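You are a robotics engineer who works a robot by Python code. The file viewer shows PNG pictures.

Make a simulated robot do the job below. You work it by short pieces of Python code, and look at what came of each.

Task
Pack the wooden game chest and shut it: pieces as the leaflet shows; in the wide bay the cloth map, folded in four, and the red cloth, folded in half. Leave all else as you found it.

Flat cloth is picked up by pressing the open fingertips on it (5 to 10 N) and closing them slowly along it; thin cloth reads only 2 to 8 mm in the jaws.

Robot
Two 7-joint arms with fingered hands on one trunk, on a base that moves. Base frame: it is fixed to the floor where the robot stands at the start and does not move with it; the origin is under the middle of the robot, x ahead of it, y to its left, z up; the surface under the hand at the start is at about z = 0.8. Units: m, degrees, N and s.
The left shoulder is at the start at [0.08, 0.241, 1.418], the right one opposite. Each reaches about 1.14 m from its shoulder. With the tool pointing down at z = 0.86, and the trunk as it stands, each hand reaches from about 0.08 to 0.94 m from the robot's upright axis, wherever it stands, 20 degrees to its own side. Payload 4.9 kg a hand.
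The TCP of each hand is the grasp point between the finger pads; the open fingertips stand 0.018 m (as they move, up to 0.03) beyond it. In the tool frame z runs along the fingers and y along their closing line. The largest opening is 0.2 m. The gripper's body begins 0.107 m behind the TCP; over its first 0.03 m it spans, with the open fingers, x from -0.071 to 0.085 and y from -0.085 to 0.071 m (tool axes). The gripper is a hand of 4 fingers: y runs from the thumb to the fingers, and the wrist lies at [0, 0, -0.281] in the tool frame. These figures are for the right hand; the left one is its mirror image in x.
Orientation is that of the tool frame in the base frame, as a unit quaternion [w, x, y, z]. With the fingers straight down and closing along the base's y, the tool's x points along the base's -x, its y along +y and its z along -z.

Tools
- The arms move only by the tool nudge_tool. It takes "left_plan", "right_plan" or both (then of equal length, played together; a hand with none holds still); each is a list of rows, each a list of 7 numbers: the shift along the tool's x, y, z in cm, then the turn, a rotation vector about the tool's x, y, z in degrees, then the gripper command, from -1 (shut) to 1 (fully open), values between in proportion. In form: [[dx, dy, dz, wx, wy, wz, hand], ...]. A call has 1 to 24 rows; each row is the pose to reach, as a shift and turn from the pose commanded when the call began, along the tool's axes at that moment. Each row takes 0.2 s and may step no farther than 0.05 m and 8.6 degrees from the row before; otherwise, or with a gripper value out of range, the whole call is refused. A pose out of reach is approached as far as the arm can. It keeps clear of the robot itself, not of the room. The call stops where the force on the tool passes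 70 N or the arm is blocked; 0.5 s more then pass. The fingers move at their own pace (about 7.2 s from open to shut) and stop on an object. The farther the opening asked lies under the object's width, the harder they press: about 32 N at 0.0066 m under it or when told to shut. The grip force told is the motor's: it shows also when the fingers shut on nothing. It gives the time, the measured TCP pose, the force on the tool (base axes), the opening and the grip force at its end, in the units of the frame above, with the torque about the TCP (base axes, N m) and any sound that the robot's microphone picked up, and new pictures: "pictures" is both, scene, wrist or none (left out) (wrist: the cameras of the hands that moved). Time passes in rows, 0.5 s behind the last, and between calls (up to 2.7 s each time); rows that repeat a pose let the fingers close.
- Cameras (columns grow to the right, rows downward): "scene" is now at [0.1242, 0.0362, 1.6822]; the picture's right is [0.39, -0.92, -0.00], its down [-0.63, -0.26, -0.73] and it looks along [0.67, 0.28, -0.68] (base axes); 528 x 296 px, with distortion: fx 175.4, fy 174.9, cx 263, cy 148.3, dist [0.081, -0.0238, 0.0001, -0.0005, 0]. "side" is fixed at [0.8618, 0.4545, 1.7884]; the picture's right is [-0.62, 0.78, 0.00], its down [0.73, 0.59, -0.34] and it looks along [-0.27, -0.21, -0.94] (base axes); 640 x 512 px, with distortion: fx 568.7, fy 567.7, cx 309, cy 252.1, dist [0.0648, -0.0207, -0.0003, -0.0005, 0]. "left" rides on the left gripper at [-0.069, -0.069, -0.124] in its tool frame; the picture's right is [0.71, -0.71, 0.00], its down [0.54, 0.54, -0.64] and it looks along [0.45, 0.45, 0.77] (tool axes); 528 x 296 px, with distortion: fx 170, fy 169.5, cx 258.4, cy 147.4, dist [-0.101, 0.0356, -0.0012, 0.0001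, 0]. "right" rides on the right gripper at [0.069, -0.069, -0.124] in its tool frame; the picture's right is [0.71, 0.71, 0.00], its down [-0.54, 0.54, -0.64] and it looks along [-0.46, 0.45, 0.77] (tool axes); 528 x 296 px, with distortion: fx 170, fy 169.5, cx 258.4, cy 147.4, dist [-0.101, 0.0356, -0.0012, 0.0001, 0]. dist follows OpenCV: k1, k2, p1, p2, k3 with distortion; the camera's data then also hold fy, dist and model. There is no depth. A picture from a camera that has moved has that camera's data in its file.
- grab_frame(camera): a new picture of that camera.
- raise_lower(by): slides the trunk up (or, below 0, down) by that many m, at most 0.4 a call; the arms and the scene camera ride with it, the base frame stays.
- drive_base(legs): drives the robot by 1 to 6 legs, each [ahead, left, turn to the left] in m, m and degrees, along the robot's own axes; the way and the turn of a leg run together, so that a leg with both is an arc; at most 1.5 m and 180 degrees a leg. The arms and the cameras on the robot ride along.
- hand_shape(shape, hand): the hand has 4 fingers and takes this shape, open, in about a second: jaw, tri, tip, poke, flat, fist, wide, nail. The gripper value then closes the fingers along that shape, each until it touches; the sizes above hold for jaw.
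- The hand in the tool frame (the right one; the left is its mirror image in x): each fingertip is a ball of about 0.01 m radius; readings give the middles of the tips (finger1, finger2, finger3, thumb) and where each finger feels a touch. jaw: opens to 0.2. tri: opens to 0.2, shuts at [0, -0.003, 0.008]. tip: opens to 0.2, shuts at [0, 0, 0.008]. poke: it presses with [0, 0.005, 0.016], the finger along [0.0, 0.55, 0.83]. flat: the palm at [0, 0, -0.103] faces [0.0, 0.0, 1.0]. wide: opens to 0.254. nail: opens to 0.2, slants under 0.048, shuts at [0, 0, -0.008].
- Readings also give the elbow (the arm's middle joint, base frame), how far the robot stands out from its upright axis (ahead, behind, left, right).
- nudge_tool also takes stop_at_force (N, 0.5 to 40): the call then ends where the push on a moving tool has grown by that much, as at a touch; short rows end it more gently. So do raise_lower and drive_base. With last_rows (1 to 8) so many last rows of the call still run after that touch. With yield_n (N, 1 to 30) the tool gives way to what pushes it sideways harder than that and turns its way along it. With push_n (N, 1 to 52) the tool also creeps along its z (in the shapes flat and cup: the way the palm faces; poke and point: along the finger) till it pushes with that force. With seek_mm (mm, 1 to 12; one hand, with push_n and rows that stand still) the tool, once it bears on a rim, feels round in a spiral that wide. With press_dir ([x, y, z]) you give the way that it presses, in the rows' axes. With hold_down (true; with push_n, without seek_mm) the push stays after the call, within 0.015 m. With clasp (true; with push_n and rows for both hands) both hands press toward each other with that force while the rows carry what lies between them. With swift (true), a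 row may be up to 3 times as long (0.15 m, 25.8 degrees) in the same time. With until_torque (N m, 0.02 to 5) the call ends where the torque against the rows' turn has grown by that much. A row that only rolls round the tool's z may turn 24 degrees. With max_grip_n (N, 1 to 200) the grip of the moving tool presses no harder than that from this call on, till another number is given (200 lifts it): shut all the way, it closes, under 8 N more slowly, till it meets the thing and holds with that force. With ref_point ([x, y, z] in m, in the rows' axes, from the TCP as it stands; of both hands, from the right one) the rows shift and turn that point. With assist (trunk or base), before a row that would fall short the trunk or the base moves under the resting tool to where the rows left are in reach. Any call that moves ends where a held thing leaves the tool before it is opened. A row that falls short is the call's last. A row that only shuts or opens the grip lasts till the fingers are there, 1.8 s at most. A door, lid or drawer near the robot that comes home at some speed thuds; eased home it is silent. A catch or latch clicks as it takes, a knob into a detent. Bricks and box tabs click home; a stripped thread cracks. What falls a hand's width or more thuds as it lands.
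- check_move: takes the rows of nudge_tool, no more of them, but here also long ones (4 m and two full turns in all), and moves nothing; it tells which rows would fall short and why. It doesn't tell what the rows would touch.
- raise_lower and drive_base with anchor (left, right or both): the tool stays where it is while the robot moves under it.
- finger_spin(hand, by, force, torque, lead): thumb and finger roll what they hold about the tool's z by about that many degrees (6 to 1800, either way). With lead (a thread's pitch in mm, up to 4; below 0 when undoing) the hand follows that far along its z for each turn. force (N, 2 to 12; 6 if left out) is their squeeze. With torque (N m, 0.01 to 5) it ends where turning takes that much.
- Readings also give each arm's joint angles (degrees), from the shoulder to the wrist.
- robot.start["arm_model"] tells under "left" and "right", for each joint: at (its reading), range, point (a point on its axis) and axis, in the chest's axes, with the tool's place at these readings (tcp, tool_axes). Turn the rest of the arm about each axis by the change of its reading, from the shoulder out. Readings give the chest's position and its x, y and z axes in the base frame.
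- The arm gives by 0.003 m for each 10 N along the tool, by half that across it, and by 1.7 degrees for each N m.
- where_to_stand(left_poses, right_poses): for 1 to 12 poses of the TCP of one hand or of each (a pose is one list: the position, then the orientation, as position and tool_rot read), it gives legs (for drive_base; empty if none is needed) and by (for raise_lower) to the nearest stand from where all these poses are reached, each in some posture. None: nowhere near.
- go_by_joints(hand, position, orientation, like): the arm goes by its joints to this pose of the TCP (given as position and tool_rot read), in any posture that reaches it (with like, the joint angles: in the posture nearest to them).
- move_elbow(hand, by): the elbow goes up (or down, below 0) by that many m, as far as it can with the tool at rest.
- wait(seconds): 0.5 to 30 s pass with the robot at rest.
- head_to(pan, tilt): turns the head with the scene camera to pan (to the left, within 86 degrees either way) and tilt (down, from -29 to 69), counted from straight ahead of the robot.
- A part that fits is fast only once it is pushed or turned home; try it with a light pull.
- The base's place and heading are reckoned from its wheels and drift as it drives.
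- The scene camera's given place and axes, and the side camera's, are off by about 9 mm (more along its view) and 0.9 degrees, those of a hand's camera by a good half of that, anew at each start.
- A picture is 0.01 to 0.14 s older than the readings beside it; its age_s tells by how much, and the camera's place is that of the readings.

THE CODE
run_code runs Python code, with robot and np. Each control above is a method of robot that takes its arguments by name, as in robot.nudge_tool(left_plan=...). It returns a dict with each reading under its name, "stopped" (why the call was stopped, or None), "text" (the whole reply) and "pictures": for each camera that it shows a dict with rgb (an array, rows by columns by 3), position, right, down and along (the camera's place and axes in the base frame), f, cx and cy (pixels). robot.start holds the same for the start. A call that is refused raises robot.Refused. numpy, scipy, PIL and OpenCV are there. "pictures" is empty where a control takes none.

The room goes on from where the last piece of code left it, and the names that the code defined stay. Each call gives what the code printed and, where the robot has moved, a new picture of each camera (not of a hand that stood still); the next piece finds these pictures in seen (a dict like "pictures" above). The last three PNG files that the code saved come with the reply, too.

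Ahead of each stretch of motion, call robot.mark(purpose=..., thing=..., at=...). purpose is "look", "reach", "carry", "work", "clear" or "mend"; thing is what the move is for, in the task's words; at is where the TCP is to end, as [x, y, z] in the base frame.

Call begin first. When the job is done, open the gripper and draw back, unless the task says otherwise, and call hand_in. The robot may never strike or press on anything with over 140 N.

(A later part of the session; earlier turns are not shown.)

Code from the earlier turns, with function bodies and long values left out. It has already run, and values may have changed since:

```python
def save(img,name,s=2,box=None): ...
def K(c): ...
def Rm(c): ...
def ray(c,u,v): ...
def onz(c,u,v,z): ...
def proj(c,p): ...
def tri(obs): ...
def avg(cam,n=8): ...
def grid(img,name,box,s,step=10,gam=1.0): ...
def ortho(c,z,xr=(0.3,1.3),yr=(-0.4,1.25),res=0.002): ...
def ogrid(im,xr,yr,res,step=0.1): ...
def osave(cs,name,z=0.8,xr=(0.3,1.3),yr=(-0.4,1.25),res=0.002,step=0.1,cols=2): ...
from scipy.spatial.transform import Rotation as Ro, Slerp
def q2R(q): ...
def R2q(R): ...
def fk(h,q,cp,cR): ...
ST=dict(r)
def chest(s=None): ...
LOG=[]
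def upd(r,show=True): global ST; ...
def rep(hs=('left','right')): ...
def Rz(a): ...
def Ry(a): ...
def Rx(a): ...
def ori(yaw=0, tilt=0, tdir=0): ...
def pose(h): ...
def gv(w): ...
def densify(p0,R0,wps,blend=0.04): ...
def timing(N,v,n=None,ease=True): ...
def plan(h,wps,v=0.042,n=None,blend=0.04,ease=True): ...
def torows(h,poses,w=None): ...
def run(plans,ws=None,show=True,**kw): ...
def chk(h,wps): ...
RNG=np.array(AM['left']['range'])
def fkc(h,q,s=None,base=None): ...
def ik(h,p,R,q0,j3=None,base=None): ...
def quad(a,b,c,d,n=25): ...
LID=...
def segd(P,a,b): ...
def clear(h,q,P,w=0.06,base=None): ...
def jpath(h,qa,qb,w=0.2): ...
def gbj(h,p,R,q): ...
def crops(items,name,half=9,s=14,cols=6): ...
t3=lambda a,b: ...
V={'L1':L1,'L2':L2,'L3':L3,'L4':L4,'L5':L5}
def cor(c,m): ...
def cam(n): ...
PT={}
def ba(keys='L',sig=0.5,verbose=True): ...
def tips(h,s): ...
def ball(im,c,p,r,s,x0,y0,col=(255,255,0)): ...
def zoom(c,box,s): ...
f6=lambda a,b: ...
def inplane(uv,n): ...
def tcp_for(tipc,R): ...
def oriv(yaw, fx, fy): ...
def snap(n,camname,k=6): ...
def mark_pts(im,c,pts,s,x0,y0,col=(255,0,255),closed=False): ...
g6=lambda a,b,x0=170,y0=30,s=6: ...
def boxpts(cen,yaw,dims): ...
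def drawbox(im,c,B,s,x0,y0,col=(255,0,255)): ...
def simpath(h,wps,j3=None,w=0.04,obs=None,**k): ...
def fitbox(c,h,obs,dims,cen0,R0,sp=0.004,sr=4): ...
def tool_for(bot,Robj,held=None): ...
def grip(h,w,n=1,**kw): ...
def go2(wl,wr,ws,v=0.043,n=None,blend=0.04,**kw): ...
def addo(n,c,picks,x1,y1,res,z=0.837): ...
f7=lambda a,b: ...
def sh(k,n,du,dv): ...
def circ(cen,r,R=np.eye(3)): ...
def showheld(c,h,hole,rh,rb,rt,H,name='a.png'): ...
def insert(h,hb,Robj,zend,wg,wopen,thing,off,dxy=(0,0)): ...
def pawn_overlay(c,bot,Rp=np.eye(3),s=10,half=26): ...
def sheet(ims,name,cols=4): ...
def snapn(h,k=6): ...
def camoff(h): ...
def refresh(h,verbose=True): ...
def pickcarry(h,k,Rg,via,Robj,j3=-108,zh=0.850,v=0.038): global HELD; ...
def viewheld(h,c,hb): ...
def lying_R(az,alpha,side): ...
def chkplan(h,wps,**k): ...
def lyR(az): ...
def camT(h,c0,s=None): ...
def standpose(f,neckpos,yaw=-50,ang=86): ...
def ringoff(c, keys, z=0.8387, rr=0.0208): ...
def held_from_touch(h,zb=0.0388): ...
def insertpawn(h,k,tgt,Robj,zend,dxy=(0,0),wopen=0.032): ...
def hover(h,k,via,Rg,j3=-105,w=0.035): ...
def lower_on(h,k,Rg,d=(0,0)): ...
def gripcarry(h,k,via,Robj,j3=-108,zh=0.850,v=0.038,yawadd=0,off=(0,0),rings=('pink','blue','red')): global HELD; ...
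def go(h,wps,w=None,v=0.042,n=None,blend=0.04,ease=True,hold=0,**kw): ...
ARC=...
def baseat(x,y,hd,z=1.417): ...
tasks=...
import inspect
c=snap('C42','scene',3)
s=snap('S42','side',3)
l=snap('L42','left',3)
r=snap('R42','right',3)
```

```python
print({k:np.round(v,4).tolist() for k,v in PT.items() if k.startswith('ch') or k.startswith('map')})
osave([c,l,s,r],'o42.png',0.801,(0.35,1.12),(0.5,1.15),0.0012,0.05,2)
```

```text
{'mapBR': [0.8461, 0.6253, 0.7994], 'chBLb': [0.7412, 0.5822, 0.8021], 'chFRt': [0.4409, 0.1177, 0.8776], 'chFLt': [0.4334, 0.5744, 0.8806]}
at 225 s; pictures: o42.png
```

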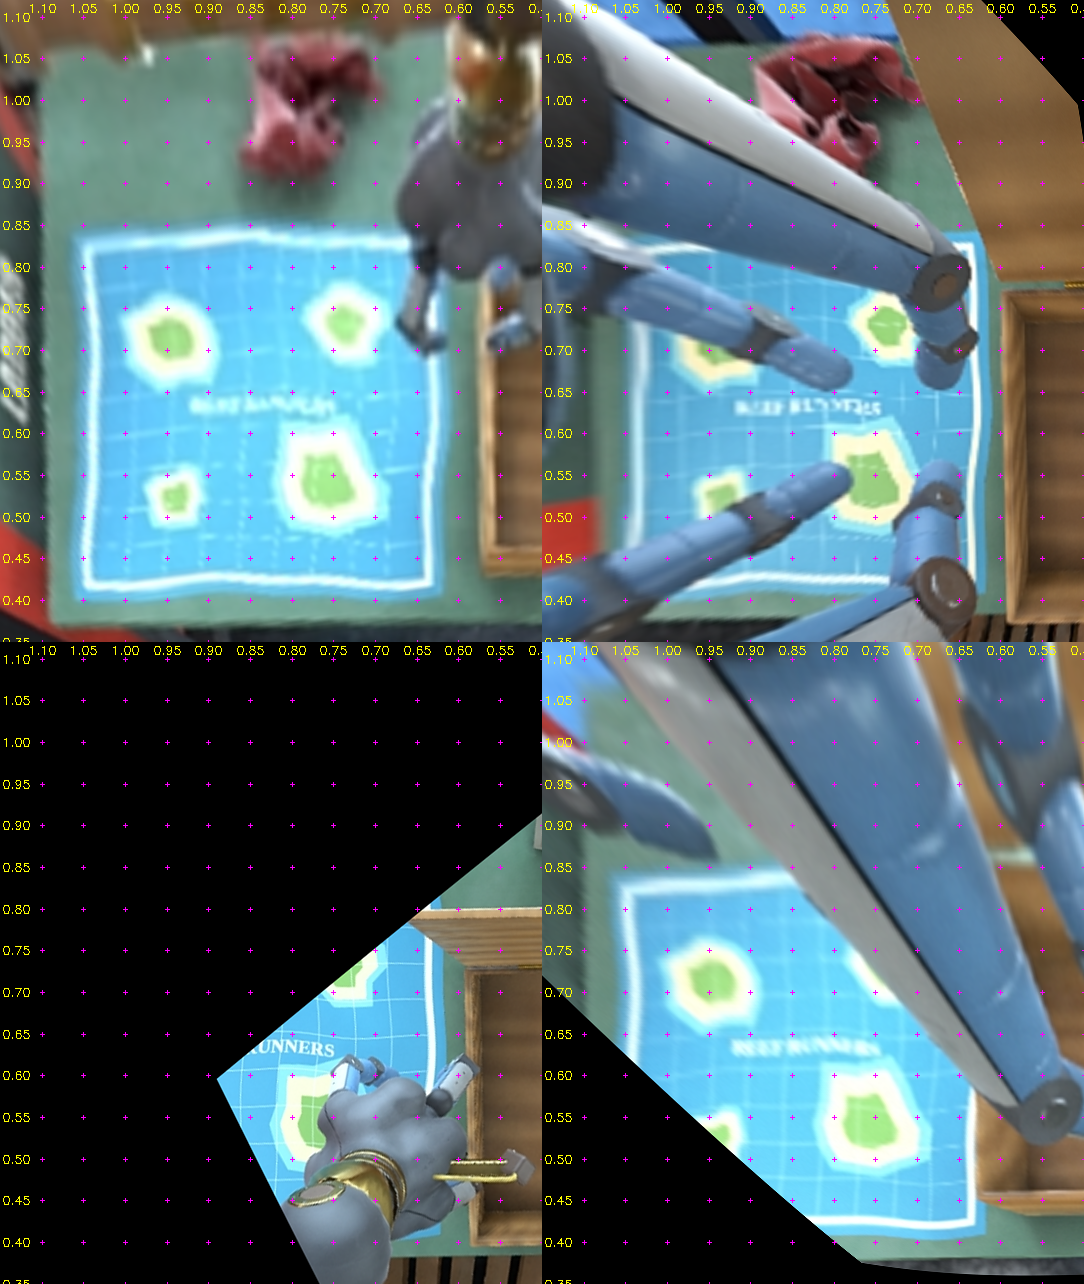

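```python
from PIL import Image, ImageDraw
def ov(name,camobj,pts,box,sc,out,gam=1.0):
    img=V[name]['rgb']; x0,y0,x1,y1=box
    a=np.clip(255*(np.asarray(img,float)/255)**gam,0,255).astype(np.uint8)
    im=Image.fromarray(a[y0:y1,x0:x1]).resize(((x1-x0)*sc,(y1-y0)*sc),Image.BICUBIC)
    d=ImageDraw.Draw(im)
    for p in pts:
        uv=np.ravel(proj(camobj,np.array(p,float)))
        u=(uv[0]+0.5-x0)*sc; v=(uv[1]+0.5-y0)*sc
        d.line([u-6,v,u+6,v],fill=(255,0,255)); d.line([u,v-6,u,v+6],fill=(255,0,255))
    if out: im.save(out)
    return im
tl=tips('left',ST); tr=tips('right',ST)
print(tl,tr)
pts=list(tl.values() if isinstance(tl,dict) else tl)+list(tr.values() if isinstance(tr,dict) else tr)
ov('S42',s,pts+[PT['chFRt'],PT['chFLt']],(300,130,640,480),3,'a.png')
mp=[(0.41,0.623,.8),(0.402,1.062,.8),(0.836,1.063,.8),(0.846,0.625,.8)]
ov('C42',c,pts+mp+[PT['chFRt'],PT['chFLt'],PT['chBLb']],(175,115,420,245),5,'b.png')
```

```text
[[0.64540628 0.57652886 0.99167825]
 [0.64592679 0.6333812  0.99068819]
 [0.58865088 0.6330495  0.99102092]
 [0.58919501 0.57626898 0.99051386]] [[0.4510953  0.40311881 0.99116233]
 [0.48885045 0.40375965 0.99175198]
 [0.48929184 0.36466302 0.99083599]
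 [0.45025564 0.3649986  0.99134886]]
at 225 s; pictures: a.png, b.png
```

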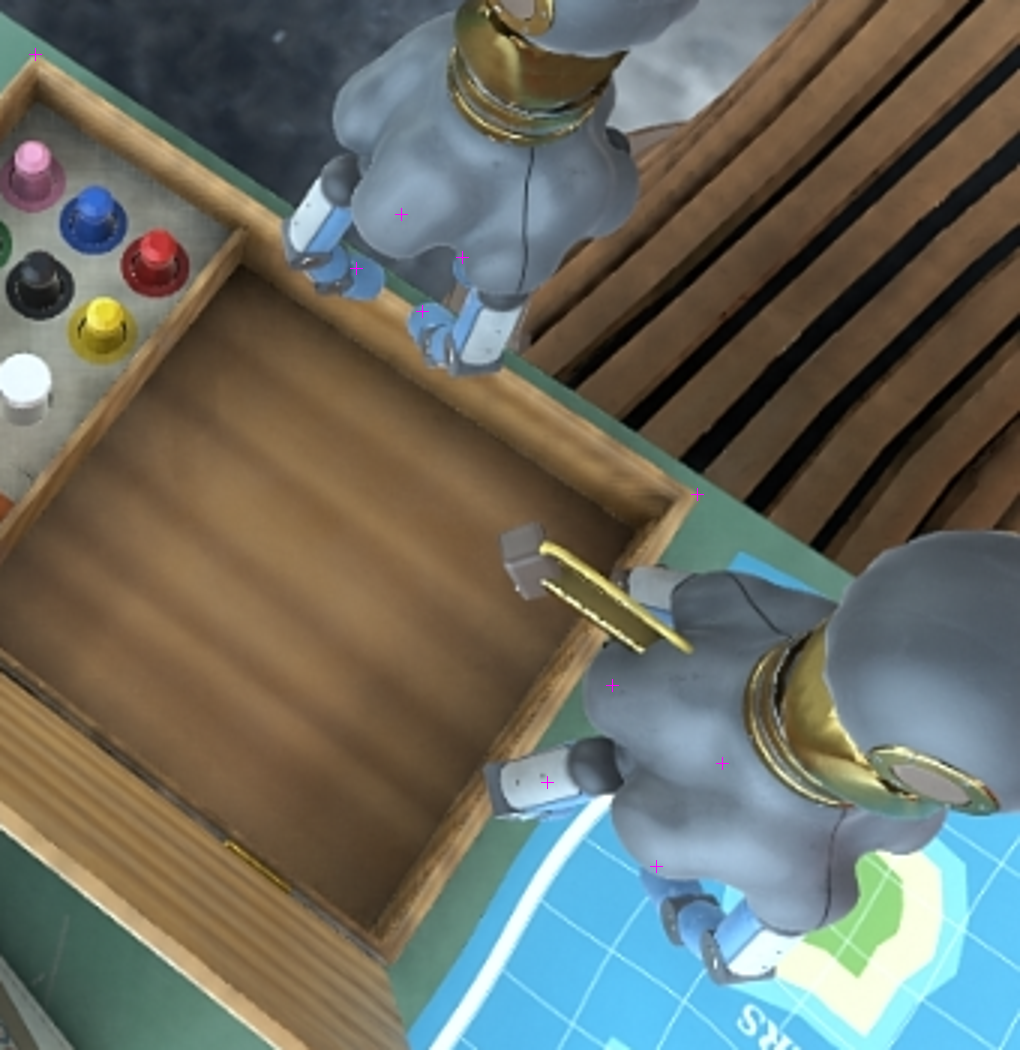

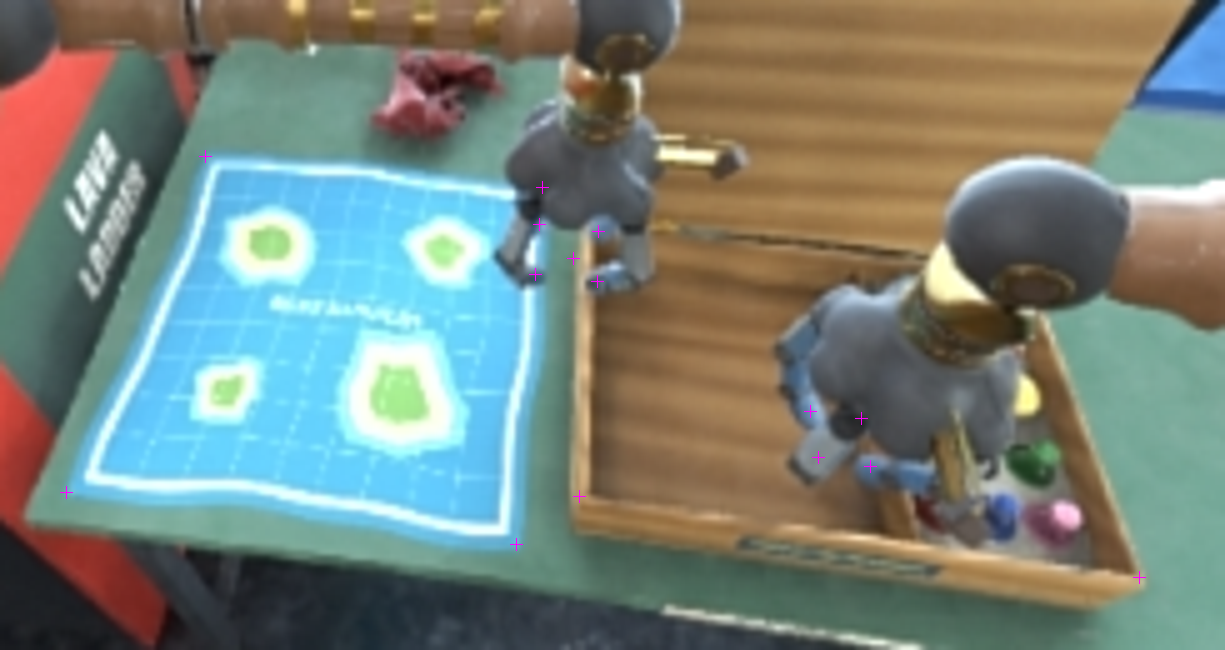

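```python
R45=ori(-45)
wl=[(np.array([0.617,0.85,0.96]),R45),(np.array([0.617,1.0,0.86]),R45)]
wr=[(np.array([0.58,0.62,0.975]),R45),(np.array([0.625,0.687,0.92]),R45),(np.array([0.625,0.687,0.86]),R45)]
obs={'lid':LID,'arc':ARC}
simpath('left',wl+[(np.array([0.617,1.03,0.82]),R45),(np.array([0.46,1.03,1.03]),R45),(np.array([0.69,1.03,0.83]),R45)],None,0.1,obs)
simpath('right',wr+[(np.array([0.625,0.657,0.82]),R45),(np.array([0.47,0.657,1.03]),R45),(np.array([0.70,0.657,0.83]),R45)],None,0.1,obs)
print(chkplan('left',wl)); print(chkplan('right',wr))
print(ARC.min(0),ARC.max(0))
```

```text
27 rows; end q [  59.   73. -112.   89.   73.  -69.   82.] {('arc', 'fore'): (0.01, 5.0), ('arc', 'wr'): (0.06, 4.7), ('arc', 'body'): (0.052, 3.1), ('arc', 'fing'): (0.062, 3.1)}
27 rows; end q [  17.   73. -110.   80.   76.  -69.   24.] {('lid', 'fore'): (0.069, 6.0), ('lid', 'wr'): (0.043, 6.0), ('lid', 'body'): (0.024, 6.0), ('lid', 'fing'): (0.017, 6.0)}
12 every row is in reach
left fingertips at the last pose, as now bent (base frame): [[0.645, 0.973, 0.852], [0.645, 1.03, 0.852], [0.589, 1.03, 0.852], [0.589, 0.973, 0.852]]
None
12 right hand would fall short: row 6, 7, 8, 9, 10, 11, 12 (row 6: the arm would meet the other arm; short by 0.028 m and 0.0 degrees; the last pose is in reach with the trunk moved by 0.2 m; with assist the robot looks for a place from which the rows are in reach)
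right fingertips at the last pose, as now bent (base frame): [[0.606, 0.707, 0.852], [0.644, 0.707, 0.852], [0.644, 0.669, 0.852], [0.606, 0.669, 0.852]]
None
[0.39 1.15 0.7 ] [1.15 1.8  1.9 ]
at 225 s; pictures: scene, side
```

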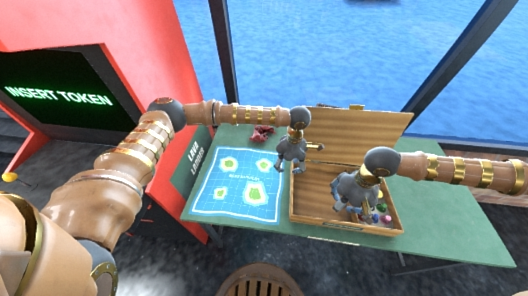

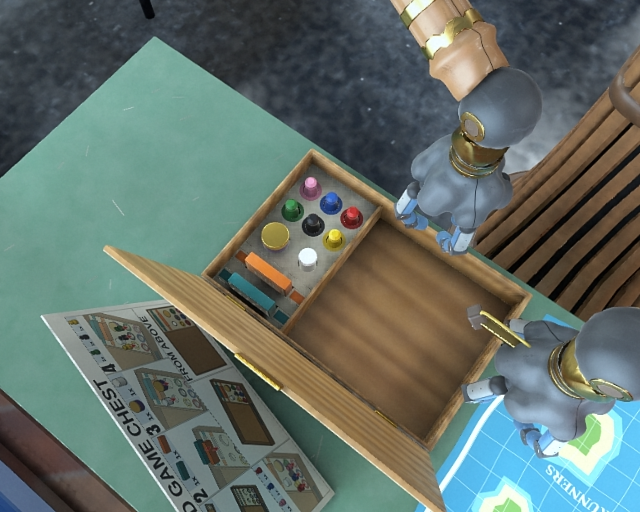

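```python
def simq(h,wps,q=None,j3=None,p0=None,cloud=None,w=0.05):
    q=np.array(ST[h+'_joint angles']) if q is None else np.array(q,float)
    p,R=pose(h) if p0 is None else p0
    for (p1,R1) in wps:
        n=max(2,int(np.linalg.norm(p1-p)/0.03)+1)
        rv=Ro.from_matrix(R.T@R1).as_rotvec()
        n=max(n,int(np.degrees(np.linalg.norm(rv))/6)+1)
        for t in np.linspace(0,1,n+1)[1:]:
            q,e=ik(h,p+(p1-p)*t,R@Ro.from_rotvec(rv*t).as_matrix(),q,j3)
        p,R=p1,R1
        _,_,pts=fkc(h,q)
        print(p.round(3),'q',q.round(0),'elb',np.round(pts[3],2),'wr',np.round(pts[5],2),'e',round(float(e),3), {k:float(v) for k,v in clear(h,q,cloud,w).items() if v<0.08} if cloud is not None else '')
    return q
A=np.array
simq('left',wl+[(A([0.617,1.03,0.82]),R45),(A([0.46,1.03,1.03]),R45),(A([0.58,1.03,0.92]),R45),(A([0.69,1.03,0.83]),R45)],cloud=ARC)
simq('right',wr+[(A([0.625,0.657,0.82]),R45),(A([0.47,0.657,1.03]),R45),(A([0.70,0.657,0.83]),R45)],cloud=LID)
```

```text
[0.617 0.85  0.96 ] q [  52.   78. -105.  114.   73.  -82.  110.] elb [0.4  1.21 1.31] wr [0.61 0.86 1.24] e 0.0 {}
[0.617 1.    0.86 ] q [  65.   75. -114.  105.   68.  -72.   92.] elb [0.32 1.26 1.29] wr [0.61 1.01 1.14] e 0.0 {'fore': 0.06}
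[0.617 1.03  0.82 ] q [  66.   73. -116.  100.   67.  -68.   88.] elb [0.31 1.26 1.27] wr [0.61 1.04 1.1 ] e 0.0 {'fore': 0.042, 'wr': 0.061, 'body': 0.052, 'fing': 0.07}
[0.46 1.03 1.03] q [  85.   90. -107.  137.   77.  -79.   98.] elb [0.18 1.33 1.4 ] wr [0.45 1.04 1.31] e 0.0 {'fing': 0.078}
[0.58 1.03 0.92] q [  72.   81. -112.  114.   72.  -74.   92.] elb [0.28 1.3  1.33] wr [0.57 1.04 1.2 ] e 0.0 {'fore': 0.062, 'wr': 0.069, 'body': 0.053, 'fing': 0.069}
[0.69 1.03 0.83] q [  59.   73. -112.   89.   72.  -69.   82.] elb [0.36 1.23 1.27] wr [0.68 1.04 1.11] e 0.0 {'fore': 0.011, 'wr': 0.06, 'body': 0.052, 'fing': 0.069}
[0.58  0.62  0.975] q [  29.   84. -107.  113.   77.  -78.   41.] elb [0.51 0.23 1.36] wr [0.57 0.63 1.26] e 0.0 {}
[0.625 0.687 0.92 ] q [  19.   79. -107.   98.   76.  -75.   38.] elb [0.53 0.3  1.32] wr [0.62 0.69 1.2 ] e 0.0 {}
[0.625 0.687 0.86 ] q [  18.   75. -111.   94.   73.  -71.   36.] elb [0.52 0.32 1.29] wr [0.62 0.69 1.14] e 0.0 {}
[0.625 0.657 0.82 ] q [  20.   73. -114.   92.   70.  -68.   34.] elb [0.51 0.3  1.27] wr [0.62 0.66 1.1 ] e 0.0 {'body': 0.079, 'fing': 0.076}
[0.47  0.657 1.03 ] q [  25.   86. -103.  128.   79.  -83.   59.] elb [0.52 0.26 1.38] wr [0.46 0.66 1.31] e 0.0 {}
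[0.7   0.657 0.83 ] q [  17.   73. -110.   80.   76.  -69.   24.] elb [0.52 0.32 1.28] wr [0.69 0.66 1.11] e 0.0 {'fore': 0.069, 'wr': 0.043, 'body': 0.024, 'fing': 0.025}
at 225 s; pictures: none, as the robot has not moved
```

```python
simq('left',wl+[(A([0.617,1.03,0.82]),R45),(A([0.66,1.03,0.93]),R45),(A([0.68,1.03,1.03]),R45),(A([0.57,1.03,0.92]),R45),(A([0.46,1.03,0.83]),R45)],cloud=ARC)
print(RNG)
S_=ARC[np.abs(ARC[:,1]-1.15)<0.005]
for z in np.arange(0.9,1.7,0.05):
    m=np.abs(S_[:,2]-z)<0.026
    if m.any(): print(round(z,2),S_[m,0].min().round(2),end=' | ')
edge=[(S_[np.abs(S_[:,2]-z)<0.026,0].min(),1.15,z) for z in np.arange(0.8,1.7,0.05) if (np.abs(S_[:,2]-z)<0.026).any()]
ov('C42',c,edge,(0,0,300,260),4,'a.png')
```

```text
[0.617 0.85  0.96 ] q [  52.   78. -105.  114.   73.  -82.  110.] elb [0.4  1.21 1.31] wr [0.61 0.86 1.24] e 0.0 {}
[0.617 1.    0.86 ] q [  65.   75. -114.  105.   68.  -72.   92.] elb [0.32 1.26 1.29] wr [0.61 1.01 1.14] e 0.0 {'fore': 0.06}
[0.617 1.03  0.82 ] q [  66.   73. -116.  100.   67.  -68.   88.] elb [0.31 1.26 1.27] wr [0.61 1.04 1.1 ] e 0.0 {'fore': 0.042, 'wr': 0.061, 'body': 0.052, 'fing': 0.07}
[0.66 1.03 0.93] q [  64.   80. -108.  102.   76.  -75.   87.] elb [0.33 1.27 1.33] wr [0.65 1.04 1.21] e 0.0 {'fore': 0.018, 'wr': 0.06, 'body': 0.052, 'fing': 0.069}
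[0.68 1.03 1.03] q [  63.   87. -100.  103.   84.  -80.   86.] elb [0.34 1.27 1.38] wr [0.67 1.04 1.31] e 0.0 {'fore': 0.009, 'wr': 0.06, 'body': 0.052, 'fing': 0.07}
[0.57 1.03 0.92] q [  73.   80. -112.  116.   71.  -74.   93.] elb [0.27 1.3  1.33] wr [0.56 1.04 1.2 ] e 0.0 {'fore': 0.068, 'wr': 0.073, 'body': 0.054, 'fing': 0.069}
[0.46 1.03 0.83] q [  82.   75. -127.  123.   56.  -69.   97.] elb [0.19 1.31 1.28] wr [0.45 1.04 1.11] e 0.0 {'wr': 0.064, 'body': 0.052, 'fing': 0.069}
[[-107.  107.]
 [ -66.  124.]
 [-147.  147.]
 [   2.  147.]
 [-164.  164.]
 [-115.  115.]
 [-172.  172.]]
0.9 0.39 | 0.95 0.39 | 1.0 0.39 | 1.05 0.44 | 1.1 0.62 | 1.15 0.62 | 1.2 0.62 | 1.25 0.62 | 1.3 0.62 | 1.35 0.62 | 1.4 0.62 | 1.45 0.62 | 1.5 0.62 | 1.55 0.62 | 1.6 0.62 | 1.65 0.62 |
at 225 s; pictures: a.png
```

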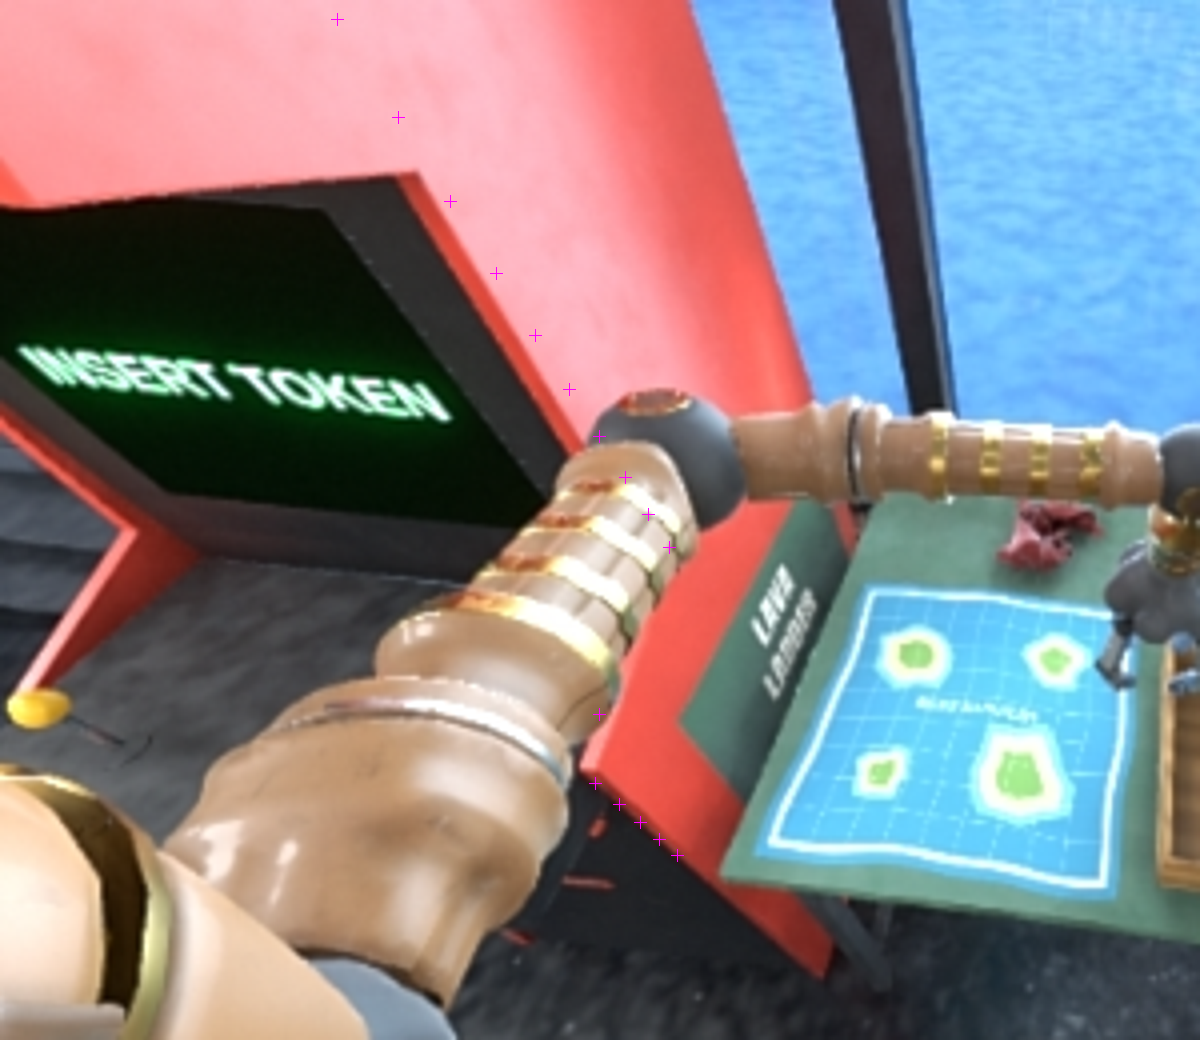

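```python
robot.mark(purpose='reach',thing='cloth map',at=[0.625,0.687,0.82])
wl=[(A([0.615,0.85,0.96]),R45),(A([0.615,0.995,0.90]),R45),(A([0.615,0.997,0.86]),R45)]
wr=[(A([0.58,0.62,0.985]),R45),(A([0.624,0.685,0.93]),R45),(A([0.624,0.685,0.86]),R45)]
r=go2(wl,wr,{'left':0.10,'right':0.10},n=14,max_grip_n=25)
l=snap('L43','left',4); rr=snap('R43','right',4); c=snap('C43','scene',4); s=snap('S43','side',3)
osave([l,rr,c,s],'o43.png',0.802,(0.36,0.90),(0.56,1.12),0.001,0.05,2)
```

```text
t 228.0 stopped: None base [0.0229, 0.6584, -0.2] chest [0.029, 0.6559, 1.4173]
left [0.6152, 0.999, 0.8603] [0.0, 0.385, 0.923, 0.001] F [0.8, -1.8, -0.3] w 0.0986 g 0.0 q [64.6, 74.3, -113.4, 106.0, 67.2, -72.9, 93.0] elb [0.321, 1.262, 1.28]
right [0.6238, 0.6871, 0.8595] [0.0, 0.384, 0.923, -0.001] F [0.9, -0.8, 1.5] w 0.1001 g 0.2 q [18.9, 74.7, -110.5, 94.4, 72.0, -71.6, 36.2] elb [0.5191, 0.309, 1.286]
at 228 s; pictures: scene, right, left, side, o43.png
```

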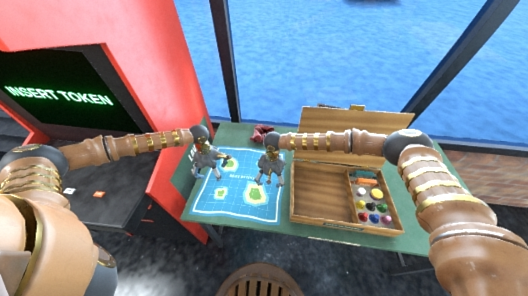

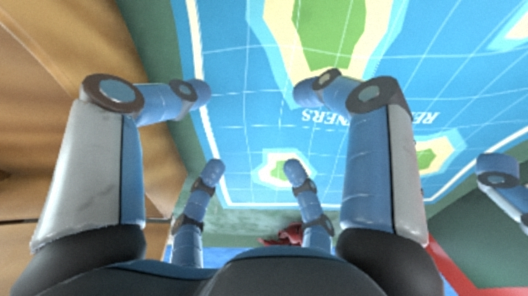

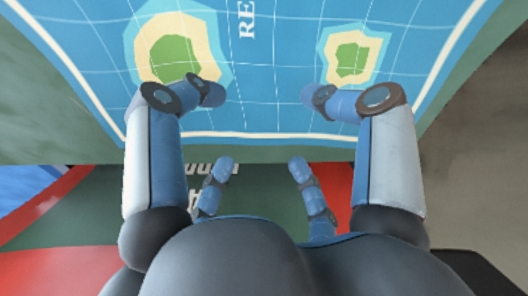

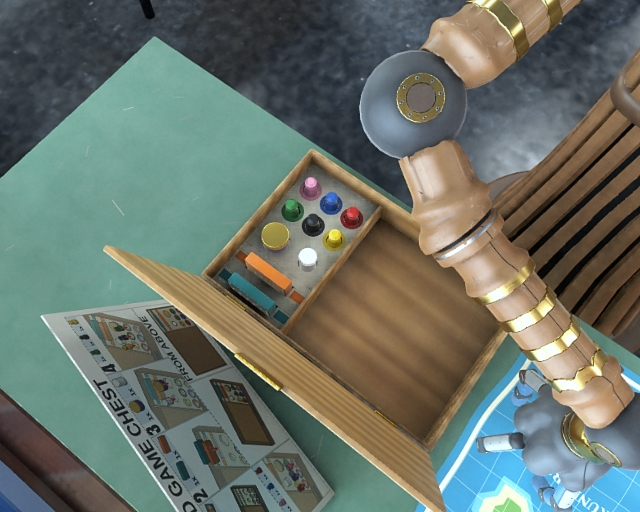

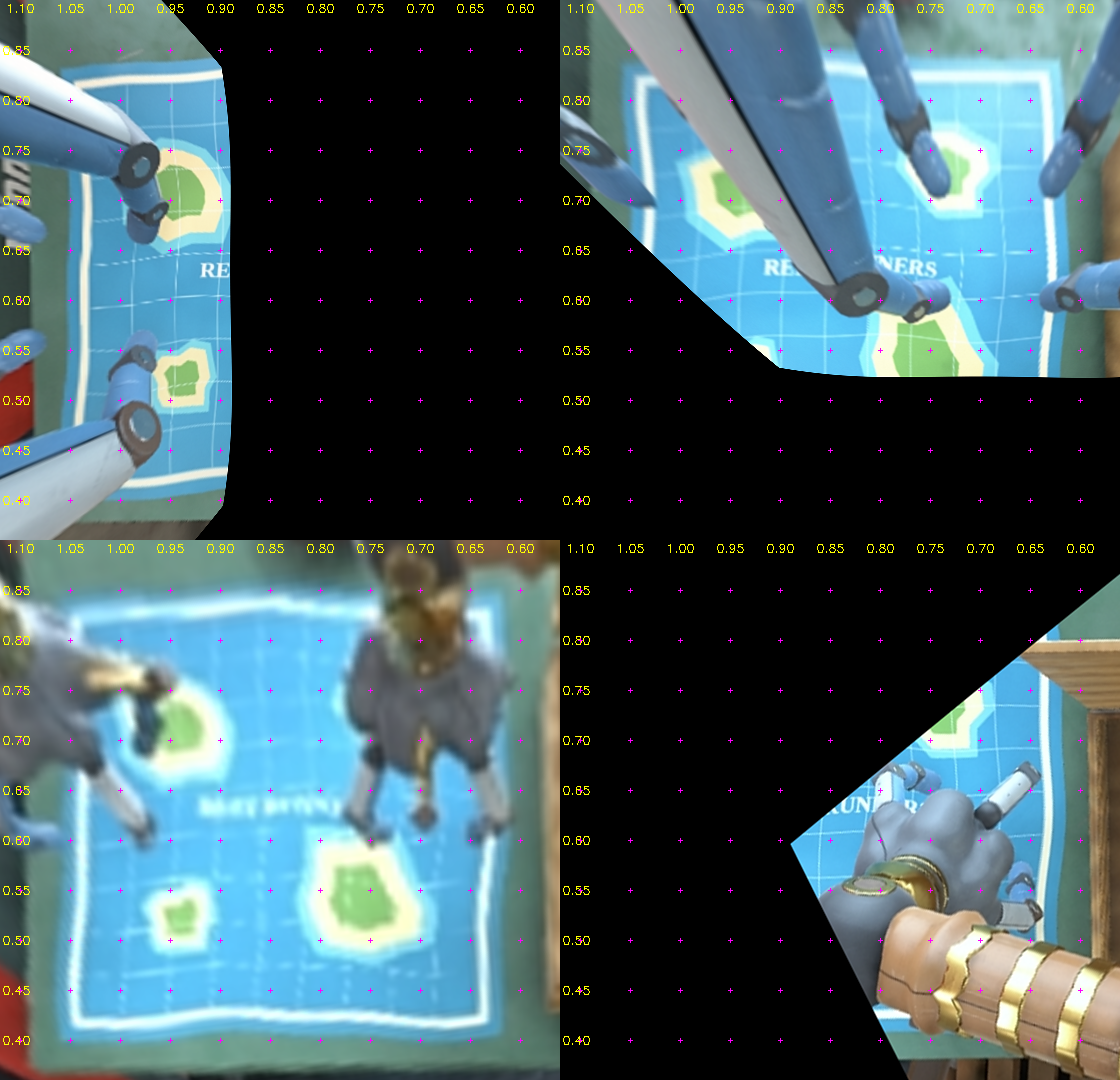

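```python
def aof(w): return (max(w,0.012)/2+0.009)/np.sqrt(2)
def pinch(shift,w0,push=8,still=5,nr=16,hold=3,**kw):
    plans={}; ws={}
    wsq=[w0]*still+list(np.linspace(w0,0,nr+1)[1:])+[0]*hold
    for h,d in shift.items():
        p,R=pose(h)
        plans[h]=[(p+A(d,float)*(aof(w0)-aof(w)),R,0) for w in wsq]; ws[h]=wsq
    return run(plans,ws,push_n=push,**kw)
r=go2([(A([0.618,0.991,0.823]),R45)],[(A([0.623,0.677,0.823]),R45)],{'left':0.10,'right':0.10},n=5)
r=pinch({'left':(0,1,0),'right':(0,-1,0)},0.10)
print(r['text'])
l=snap('L44','left',3); rr=snap('R44','right',3); c=snap('C44','scene',3)
sheet_=np.vstack([V['L44']['rgb'],V['R44']['rgb']]); save(sheet_,'a.png',2)
save(V['C44']['rgb'],'b.png',5,(170,110,320,240))
```

```text
t 229.3 stopped: None base [0.0229, 0.6584, -0.2] chest [0.0291, 0.6558, 1.4164]
left [0.6182, 0.9909, 0.8223] [0.0, 0.381, 0.925, 0.0] F [0.3, -1.1, 0.9] w 0.0986 g 0.1 q [62.8, 71.8, -115.5, 102.3, 65.1, -70.5, 93.4] elb [0.329, 1.25, 1.26]
right [0.6235, 0.6762, 0.8232] [0.0, 0.384, 0.923, -0.001] F [-0.6, 0.0, 1.5] w 0.1001 g 0.1 q [19.2, 72.9, -113.0, 92.1, 70.4, -68.8, 35.2] elb [0.513, 0.308, 1.269]
t 234.7 stopped: None base [0.0229, 0.6585, -0.2] chest [0.0274, 0.6557, 1.4165]
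left [0.6182, 1.0217, 0.8177] [0.0, 0.381, 0.925, -0.001] F [-0.9, -1.7, 7.9] w 0.0082 g 24.7 q [65.2, 71.7, -115.5, 100.5, 65.7, -69.7, 89.3] elb [0.314, 1.259, 1.259]
right [0.6233, 0.6467, 0.8128] [0.0, 0.38, 0.925, 0.0] F [-0.3, 2.8, 9.4] w 0.0258 g 25.0 q [22.7, 72.2, -114.2, 93.1, 69.2, -67.9, 32.9] elb [0.504, 0.284, 1.263]
clock: 234.7
left_position: [0.6182, 1.0217, 0.8177]
left_tool_rot: [0.0, 0.381, 0.925, -0.001]
left_contact_force: [-0.9, -1.7, 7.9]
left_mean force: [-0.71, -2.19, 6.44]
left_moment: [0.28, 0.01, -0.12]
left_width: 0.0082
left_grip_force: 24.7
left_shape: jaw
left_fingertips: [[-0.0093, -0.0008, 0.0062], [0.0, 0.009, 0.0075], [0.0075, -0.0017, 0.0057], [-0.0006, -0.0124, 0.006]]
left_joint angles: [65.2, 71.7, -115.5, 100.5, 65.7, -69.7, 89.3]
left_elbow: [0.314, 1.259, 1.259]
right_position: [0.6233, 0.6467, 0.8128]
right_tool_rot: [0.0, 0.38, 0.925, 0.0]
right_contact_force: [-0.3, 2.8, 9.4]
right_mean force: [-0.21, 2.93, 9.11]
right_moment: [-0.1, 0.23, 0.01]
right_width: 0.0258
right_grip_force: 25.0
right_shape: jaw
right_fingertips: [[0.008, -0.0013, 0.0009], [0.0, 0.0098, 0.0028], [-0.0092, -0.0014, 0.0013], [-0.0003, -0.012, 0.0021]]
right_joint angles: [22.7, 72.2, -114.2, 93.1, 69.2, -67.9, 32.9]
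right_elbow: [0.504, 0.284, 1.263]
left joints allow a turn about the tool's z of: [270.0, -130.0]
right joints allow a turn about the tool's z of: [180.0, -210.0]
trunk travel left (down, up): [-0.435, 0.405]
robot x, y, heading: [0.0229, 0.6585, -0.2]
stands out: [0.67, 0.3, 0.69, 0.45]
chest position: [0.0274, 0.6557, 1.4165]
chest axes: [[1.0, -0.0028, -0.0035], [0.0028, 1.0, -0.0014], [0.0035, 0.0013, 1.0]]
head pan, tilt: [8.1, 50.0]
at 235 s; pictures: scene, right, left, side, a.png, b.png
```

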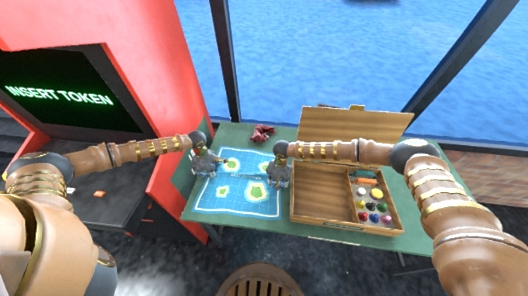

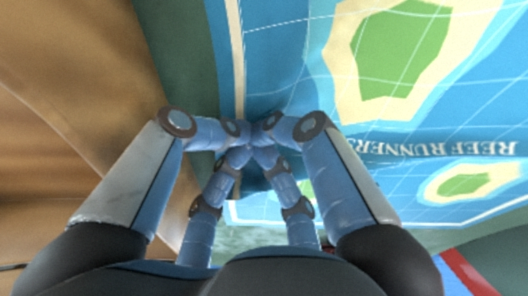

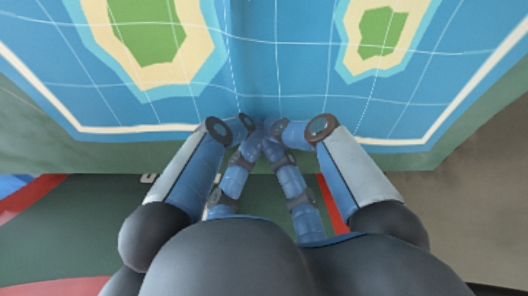

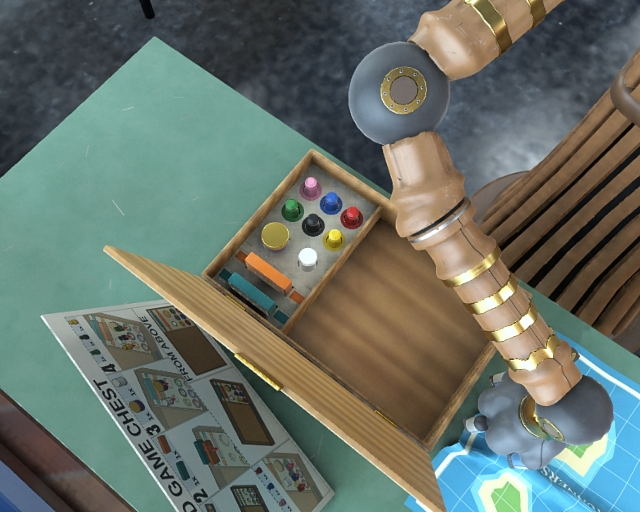

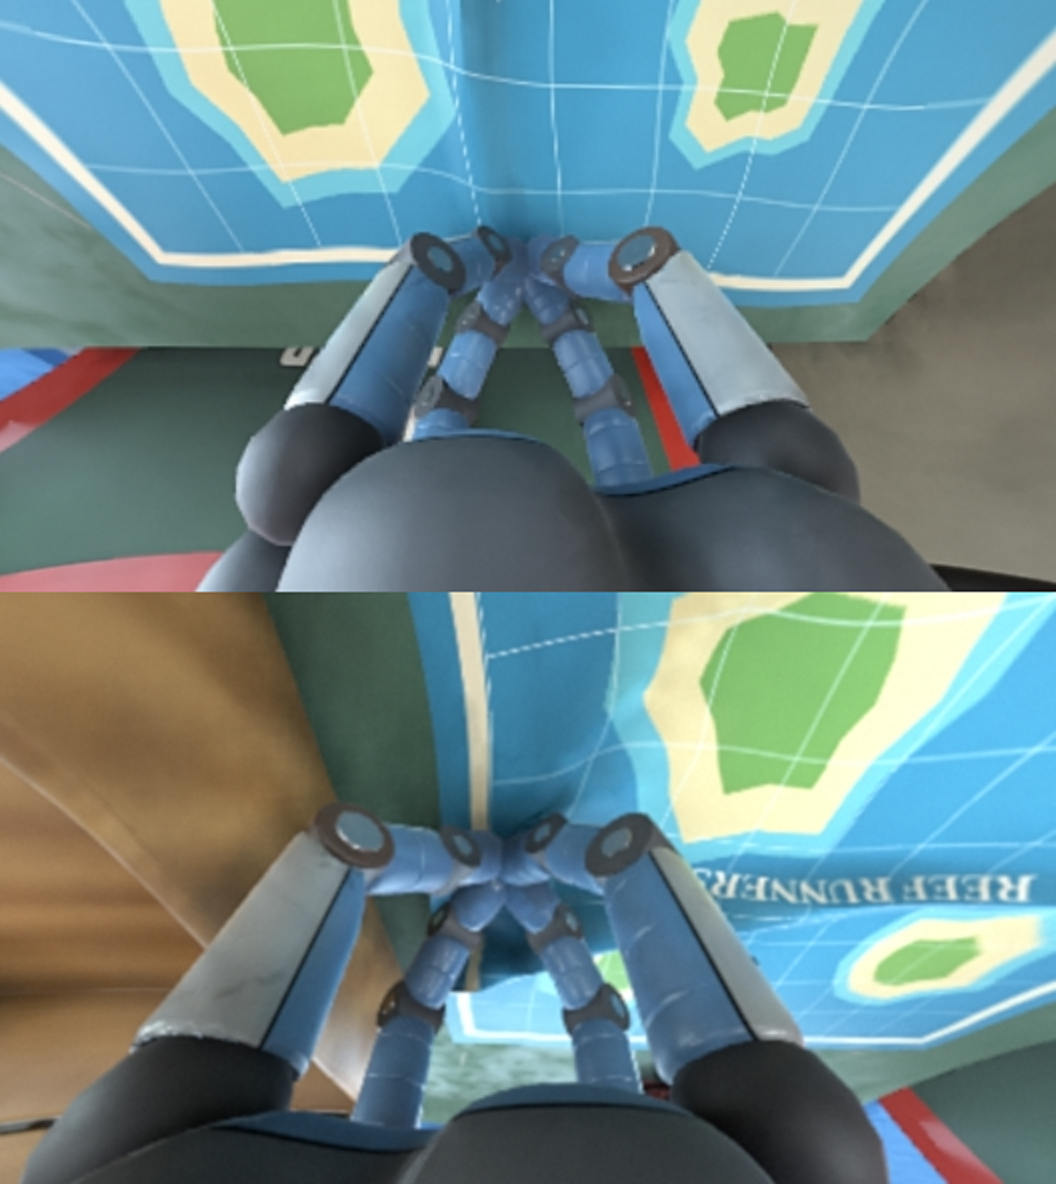

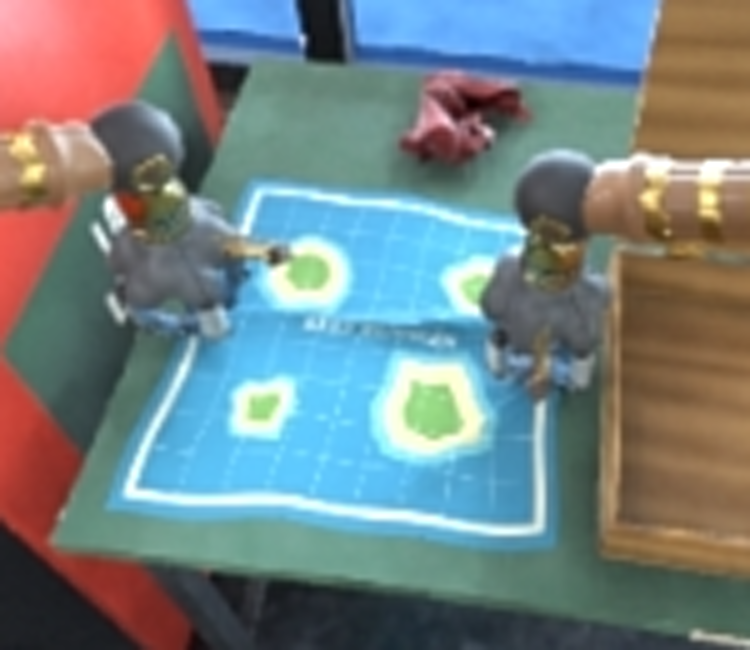

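```python
robot.mark(purpose='work',thing='cloth map',at=[0.64,0.647,0.83])
pl,_=pose('left'); pr,_=pose('right')
r=go2([(A([0.612,1.0215,0.858]),R45)],[(A([0.617,0.647,0.858]),R45)],{'left':0,'right':0},n=6)
def look(k,box=(170,110,320,240),hands=('left','right')):
    global l,rr,c
    ims=[]
    if 'left' in hands: l=snap(f'L{k}','left',3); ims.append(V[f'L{k}']['rgb'])
    if 'right' in hands: rr=snap(f'R{k}','right',3); ims.append(V[f'R{k}']['rgb'])
    c=snap(f'C{k}','scene',4)
    if ims: save(np.vstack(ims),'a.png',2)
    save(V[f'C{k}']['rgb'],'b.png',5,box)
look(45)
print(ST['left_fingertips'],ST['right_fingertips'])
```

```text
t 235.7 stopped: stopped in row 4 (left hand): the held thing left the tool; the commanded pose is now the measured one base [0.0229, 0.6584, -0.2] chest [0.0285, 0.6556, 1.4164]
left [0.6141, 1.0221, 0.8397] [0.0, 0.381, 0.925, 0.001] F [-0.8, -2.9, -0.6] w 0.0 g 0.1 q [66.4, 73.0, -114.4, 103.5, 66.3, -71.4, 90.1] elb [0.308, 1.266, 1.27]
right [0.6197, 0.6458, 0.8382] [0.001, 0.38, 0.925, 0.0] F [-0.8, -0.3, 0.2] w 0.0166 g 0.0 q [23.8, 73.7, -113.0, 96.5, 69.6, -70.0, 34.2] elb [0.505, 0.275, 1.275]
[[-0.0113, 0.0005, 0.0101], [0.0002, 0.0113, 0.0095], [0.0107, -0.0004, 0.0089], [0.0009, -0.0132, 0.0101]] [[0.0129, -0.0002, 0.0055], [-0.0006, 0.0139, 0.007], [-0.0126, 0.0, 0.006], [-0.0005, -0.0166, 0.0067]]
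at 236 s; pictures: scene, right, left, side, a.png, b.png
```

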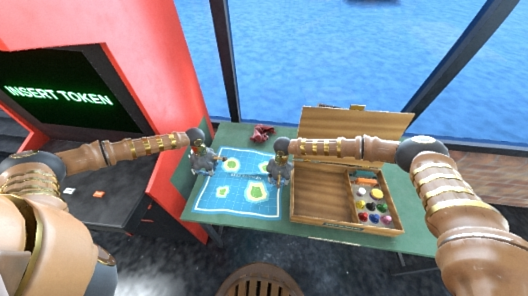

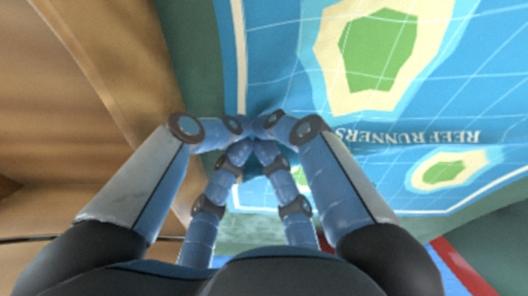

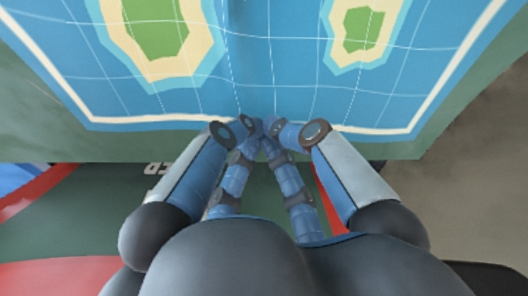

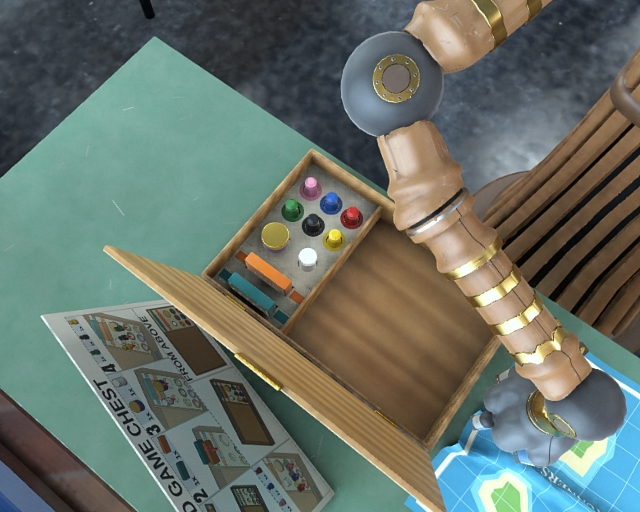

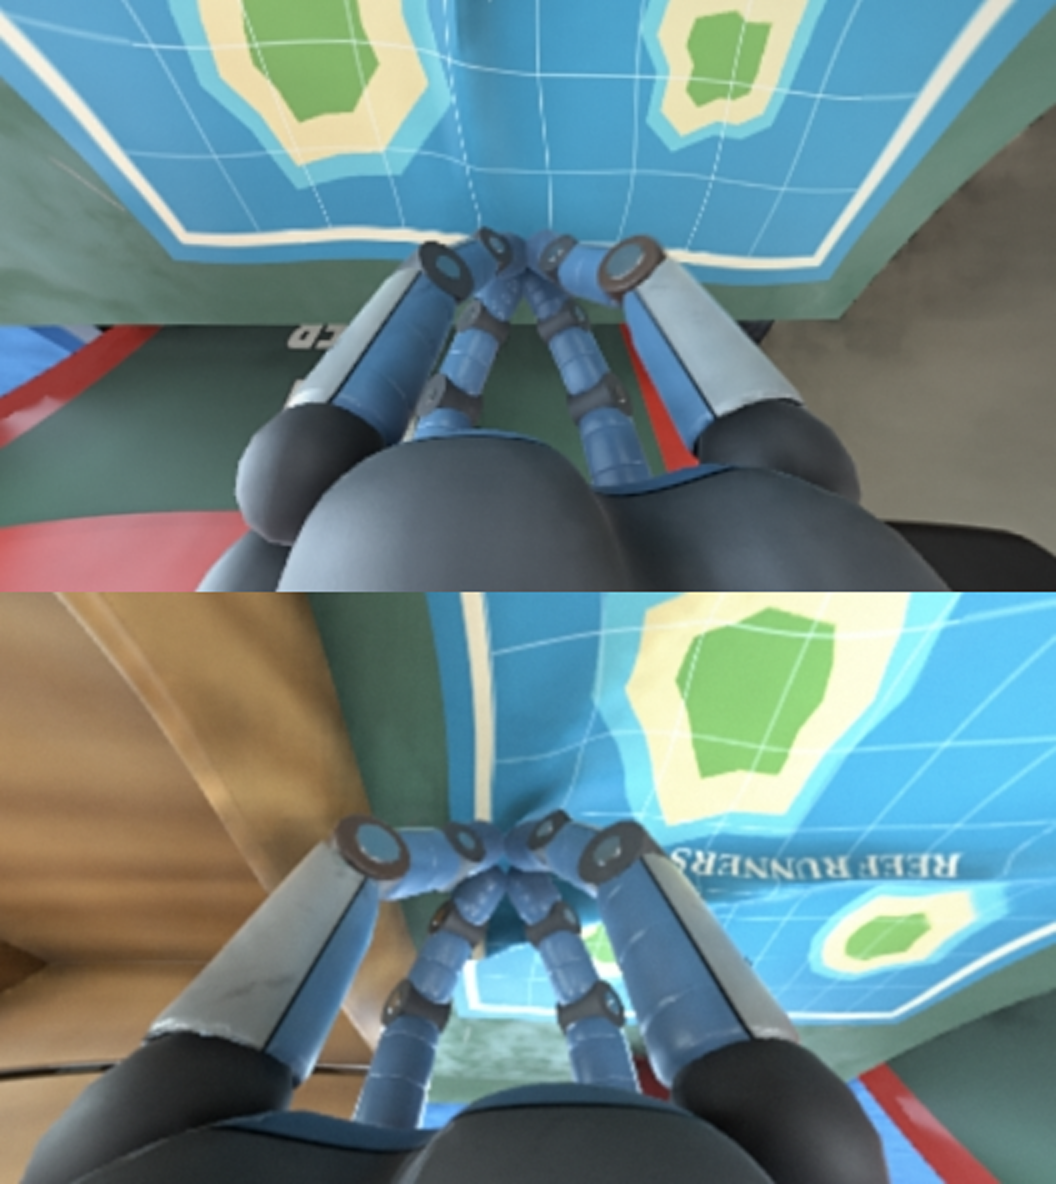

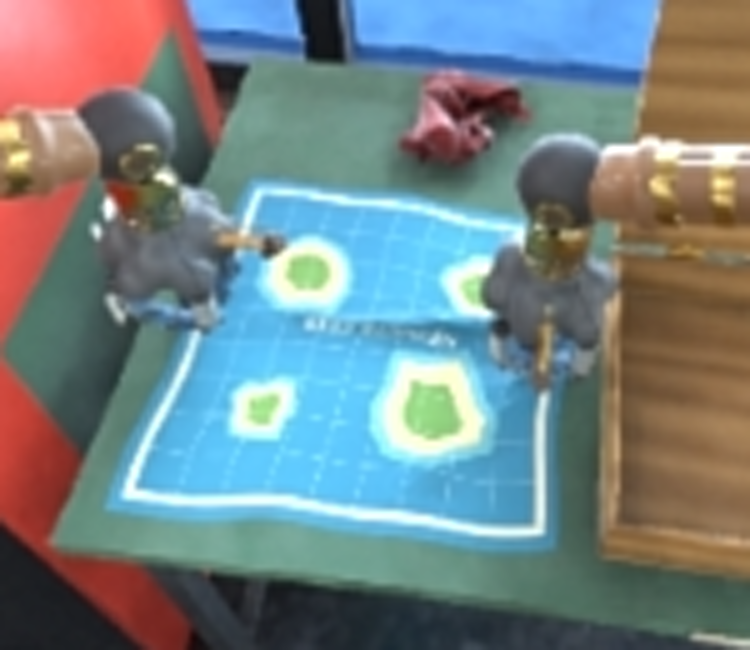

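```python
s=snap('S45','side',4)
osave([cam('C43'),cam('C45'),cam('L45'),cam('R45')],'o45.png',0.802,(0.36,0.90),(0.56,1.12),0.001,0.05,2)
save(V['R45']['rgb'],'a.png',5,(160,40,400,230))
save(V['S45']['rgb'],'b.png',5,(390,330,640,512))
print(LOG[-1])
```

```text
clock: 235.7
left_position: [0.6141, 1.0221, 0.8397]
left_tool_rot: [0.0, 0.381, 0.925, 0.001]
left_contact_force: [-0.8, -2.9, -0.6]
left_moment: [0.57, -0.11, -0.13]
left_width: 0.0
left_grip_force: 0.1
left_shape: jaw
left_fingertips: [[-0.0113, 0.0005, 0.0101], [0.0002, 0.0113, 0.0095], [0.0107, -0.0004, 0.0089], [0.0009, -0.0132, 0.0101]]
left_joint angles: [66.4, 73.0, -114.4, 103.5, 66.3, -71.4, 90.1]
left_elbow: [0.308, 1.266, 1.27]
right_position: [0.6197, 0.6458, 0.8382]
right_tool_rot: [0.001, 0.38, 0.925, 0.0]
right_contact_force: [-0.8, -0.3, 0.2]
right_moment: [0.0, 0.0, 0.04]
right_width: 0.0166
right_grip_force: 0.0
right_shape: jaw
right_fingertips: [[0.0129, -0.0002, 0.0055], [-0.0006, 0.0139, 0.007], [-0.0126, 0.0, 0.006], [-0.0005, -0.0166, 0.0067]]
right_joint angles: [23.8, 73.7, -113.0, 96.5, 69.6, -70.0, 34.2]
right_elbow: [0.505, 0.275, 1.275]
left joints allow a turn about the tool's z of: [270.0, -130.0]
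right joints allow a turn about the tool's z of: [180.0, -210.0]
trunk travel left (down, up): [-0.434, 0.406]
robot x, y, heading: [0.0229, 0.6584, -0.2]
stands out: [0.67, 0.3, 0.7, 0.46]
chest position: [0.0285, 0.6556, 1.4164]
chest axes: [[1.0, -0.003, -0.0043], [0.003, 1.0, -0.0013], [0.0043, 0.0013, 1.0]]
head pan, tilt: [8.1, 50.0]
stopped in row 4 (left hand): the held thing left the tool; the commanded pose is now the measured one
at 236 s; pictures: o45.png, a.png, b.png
```

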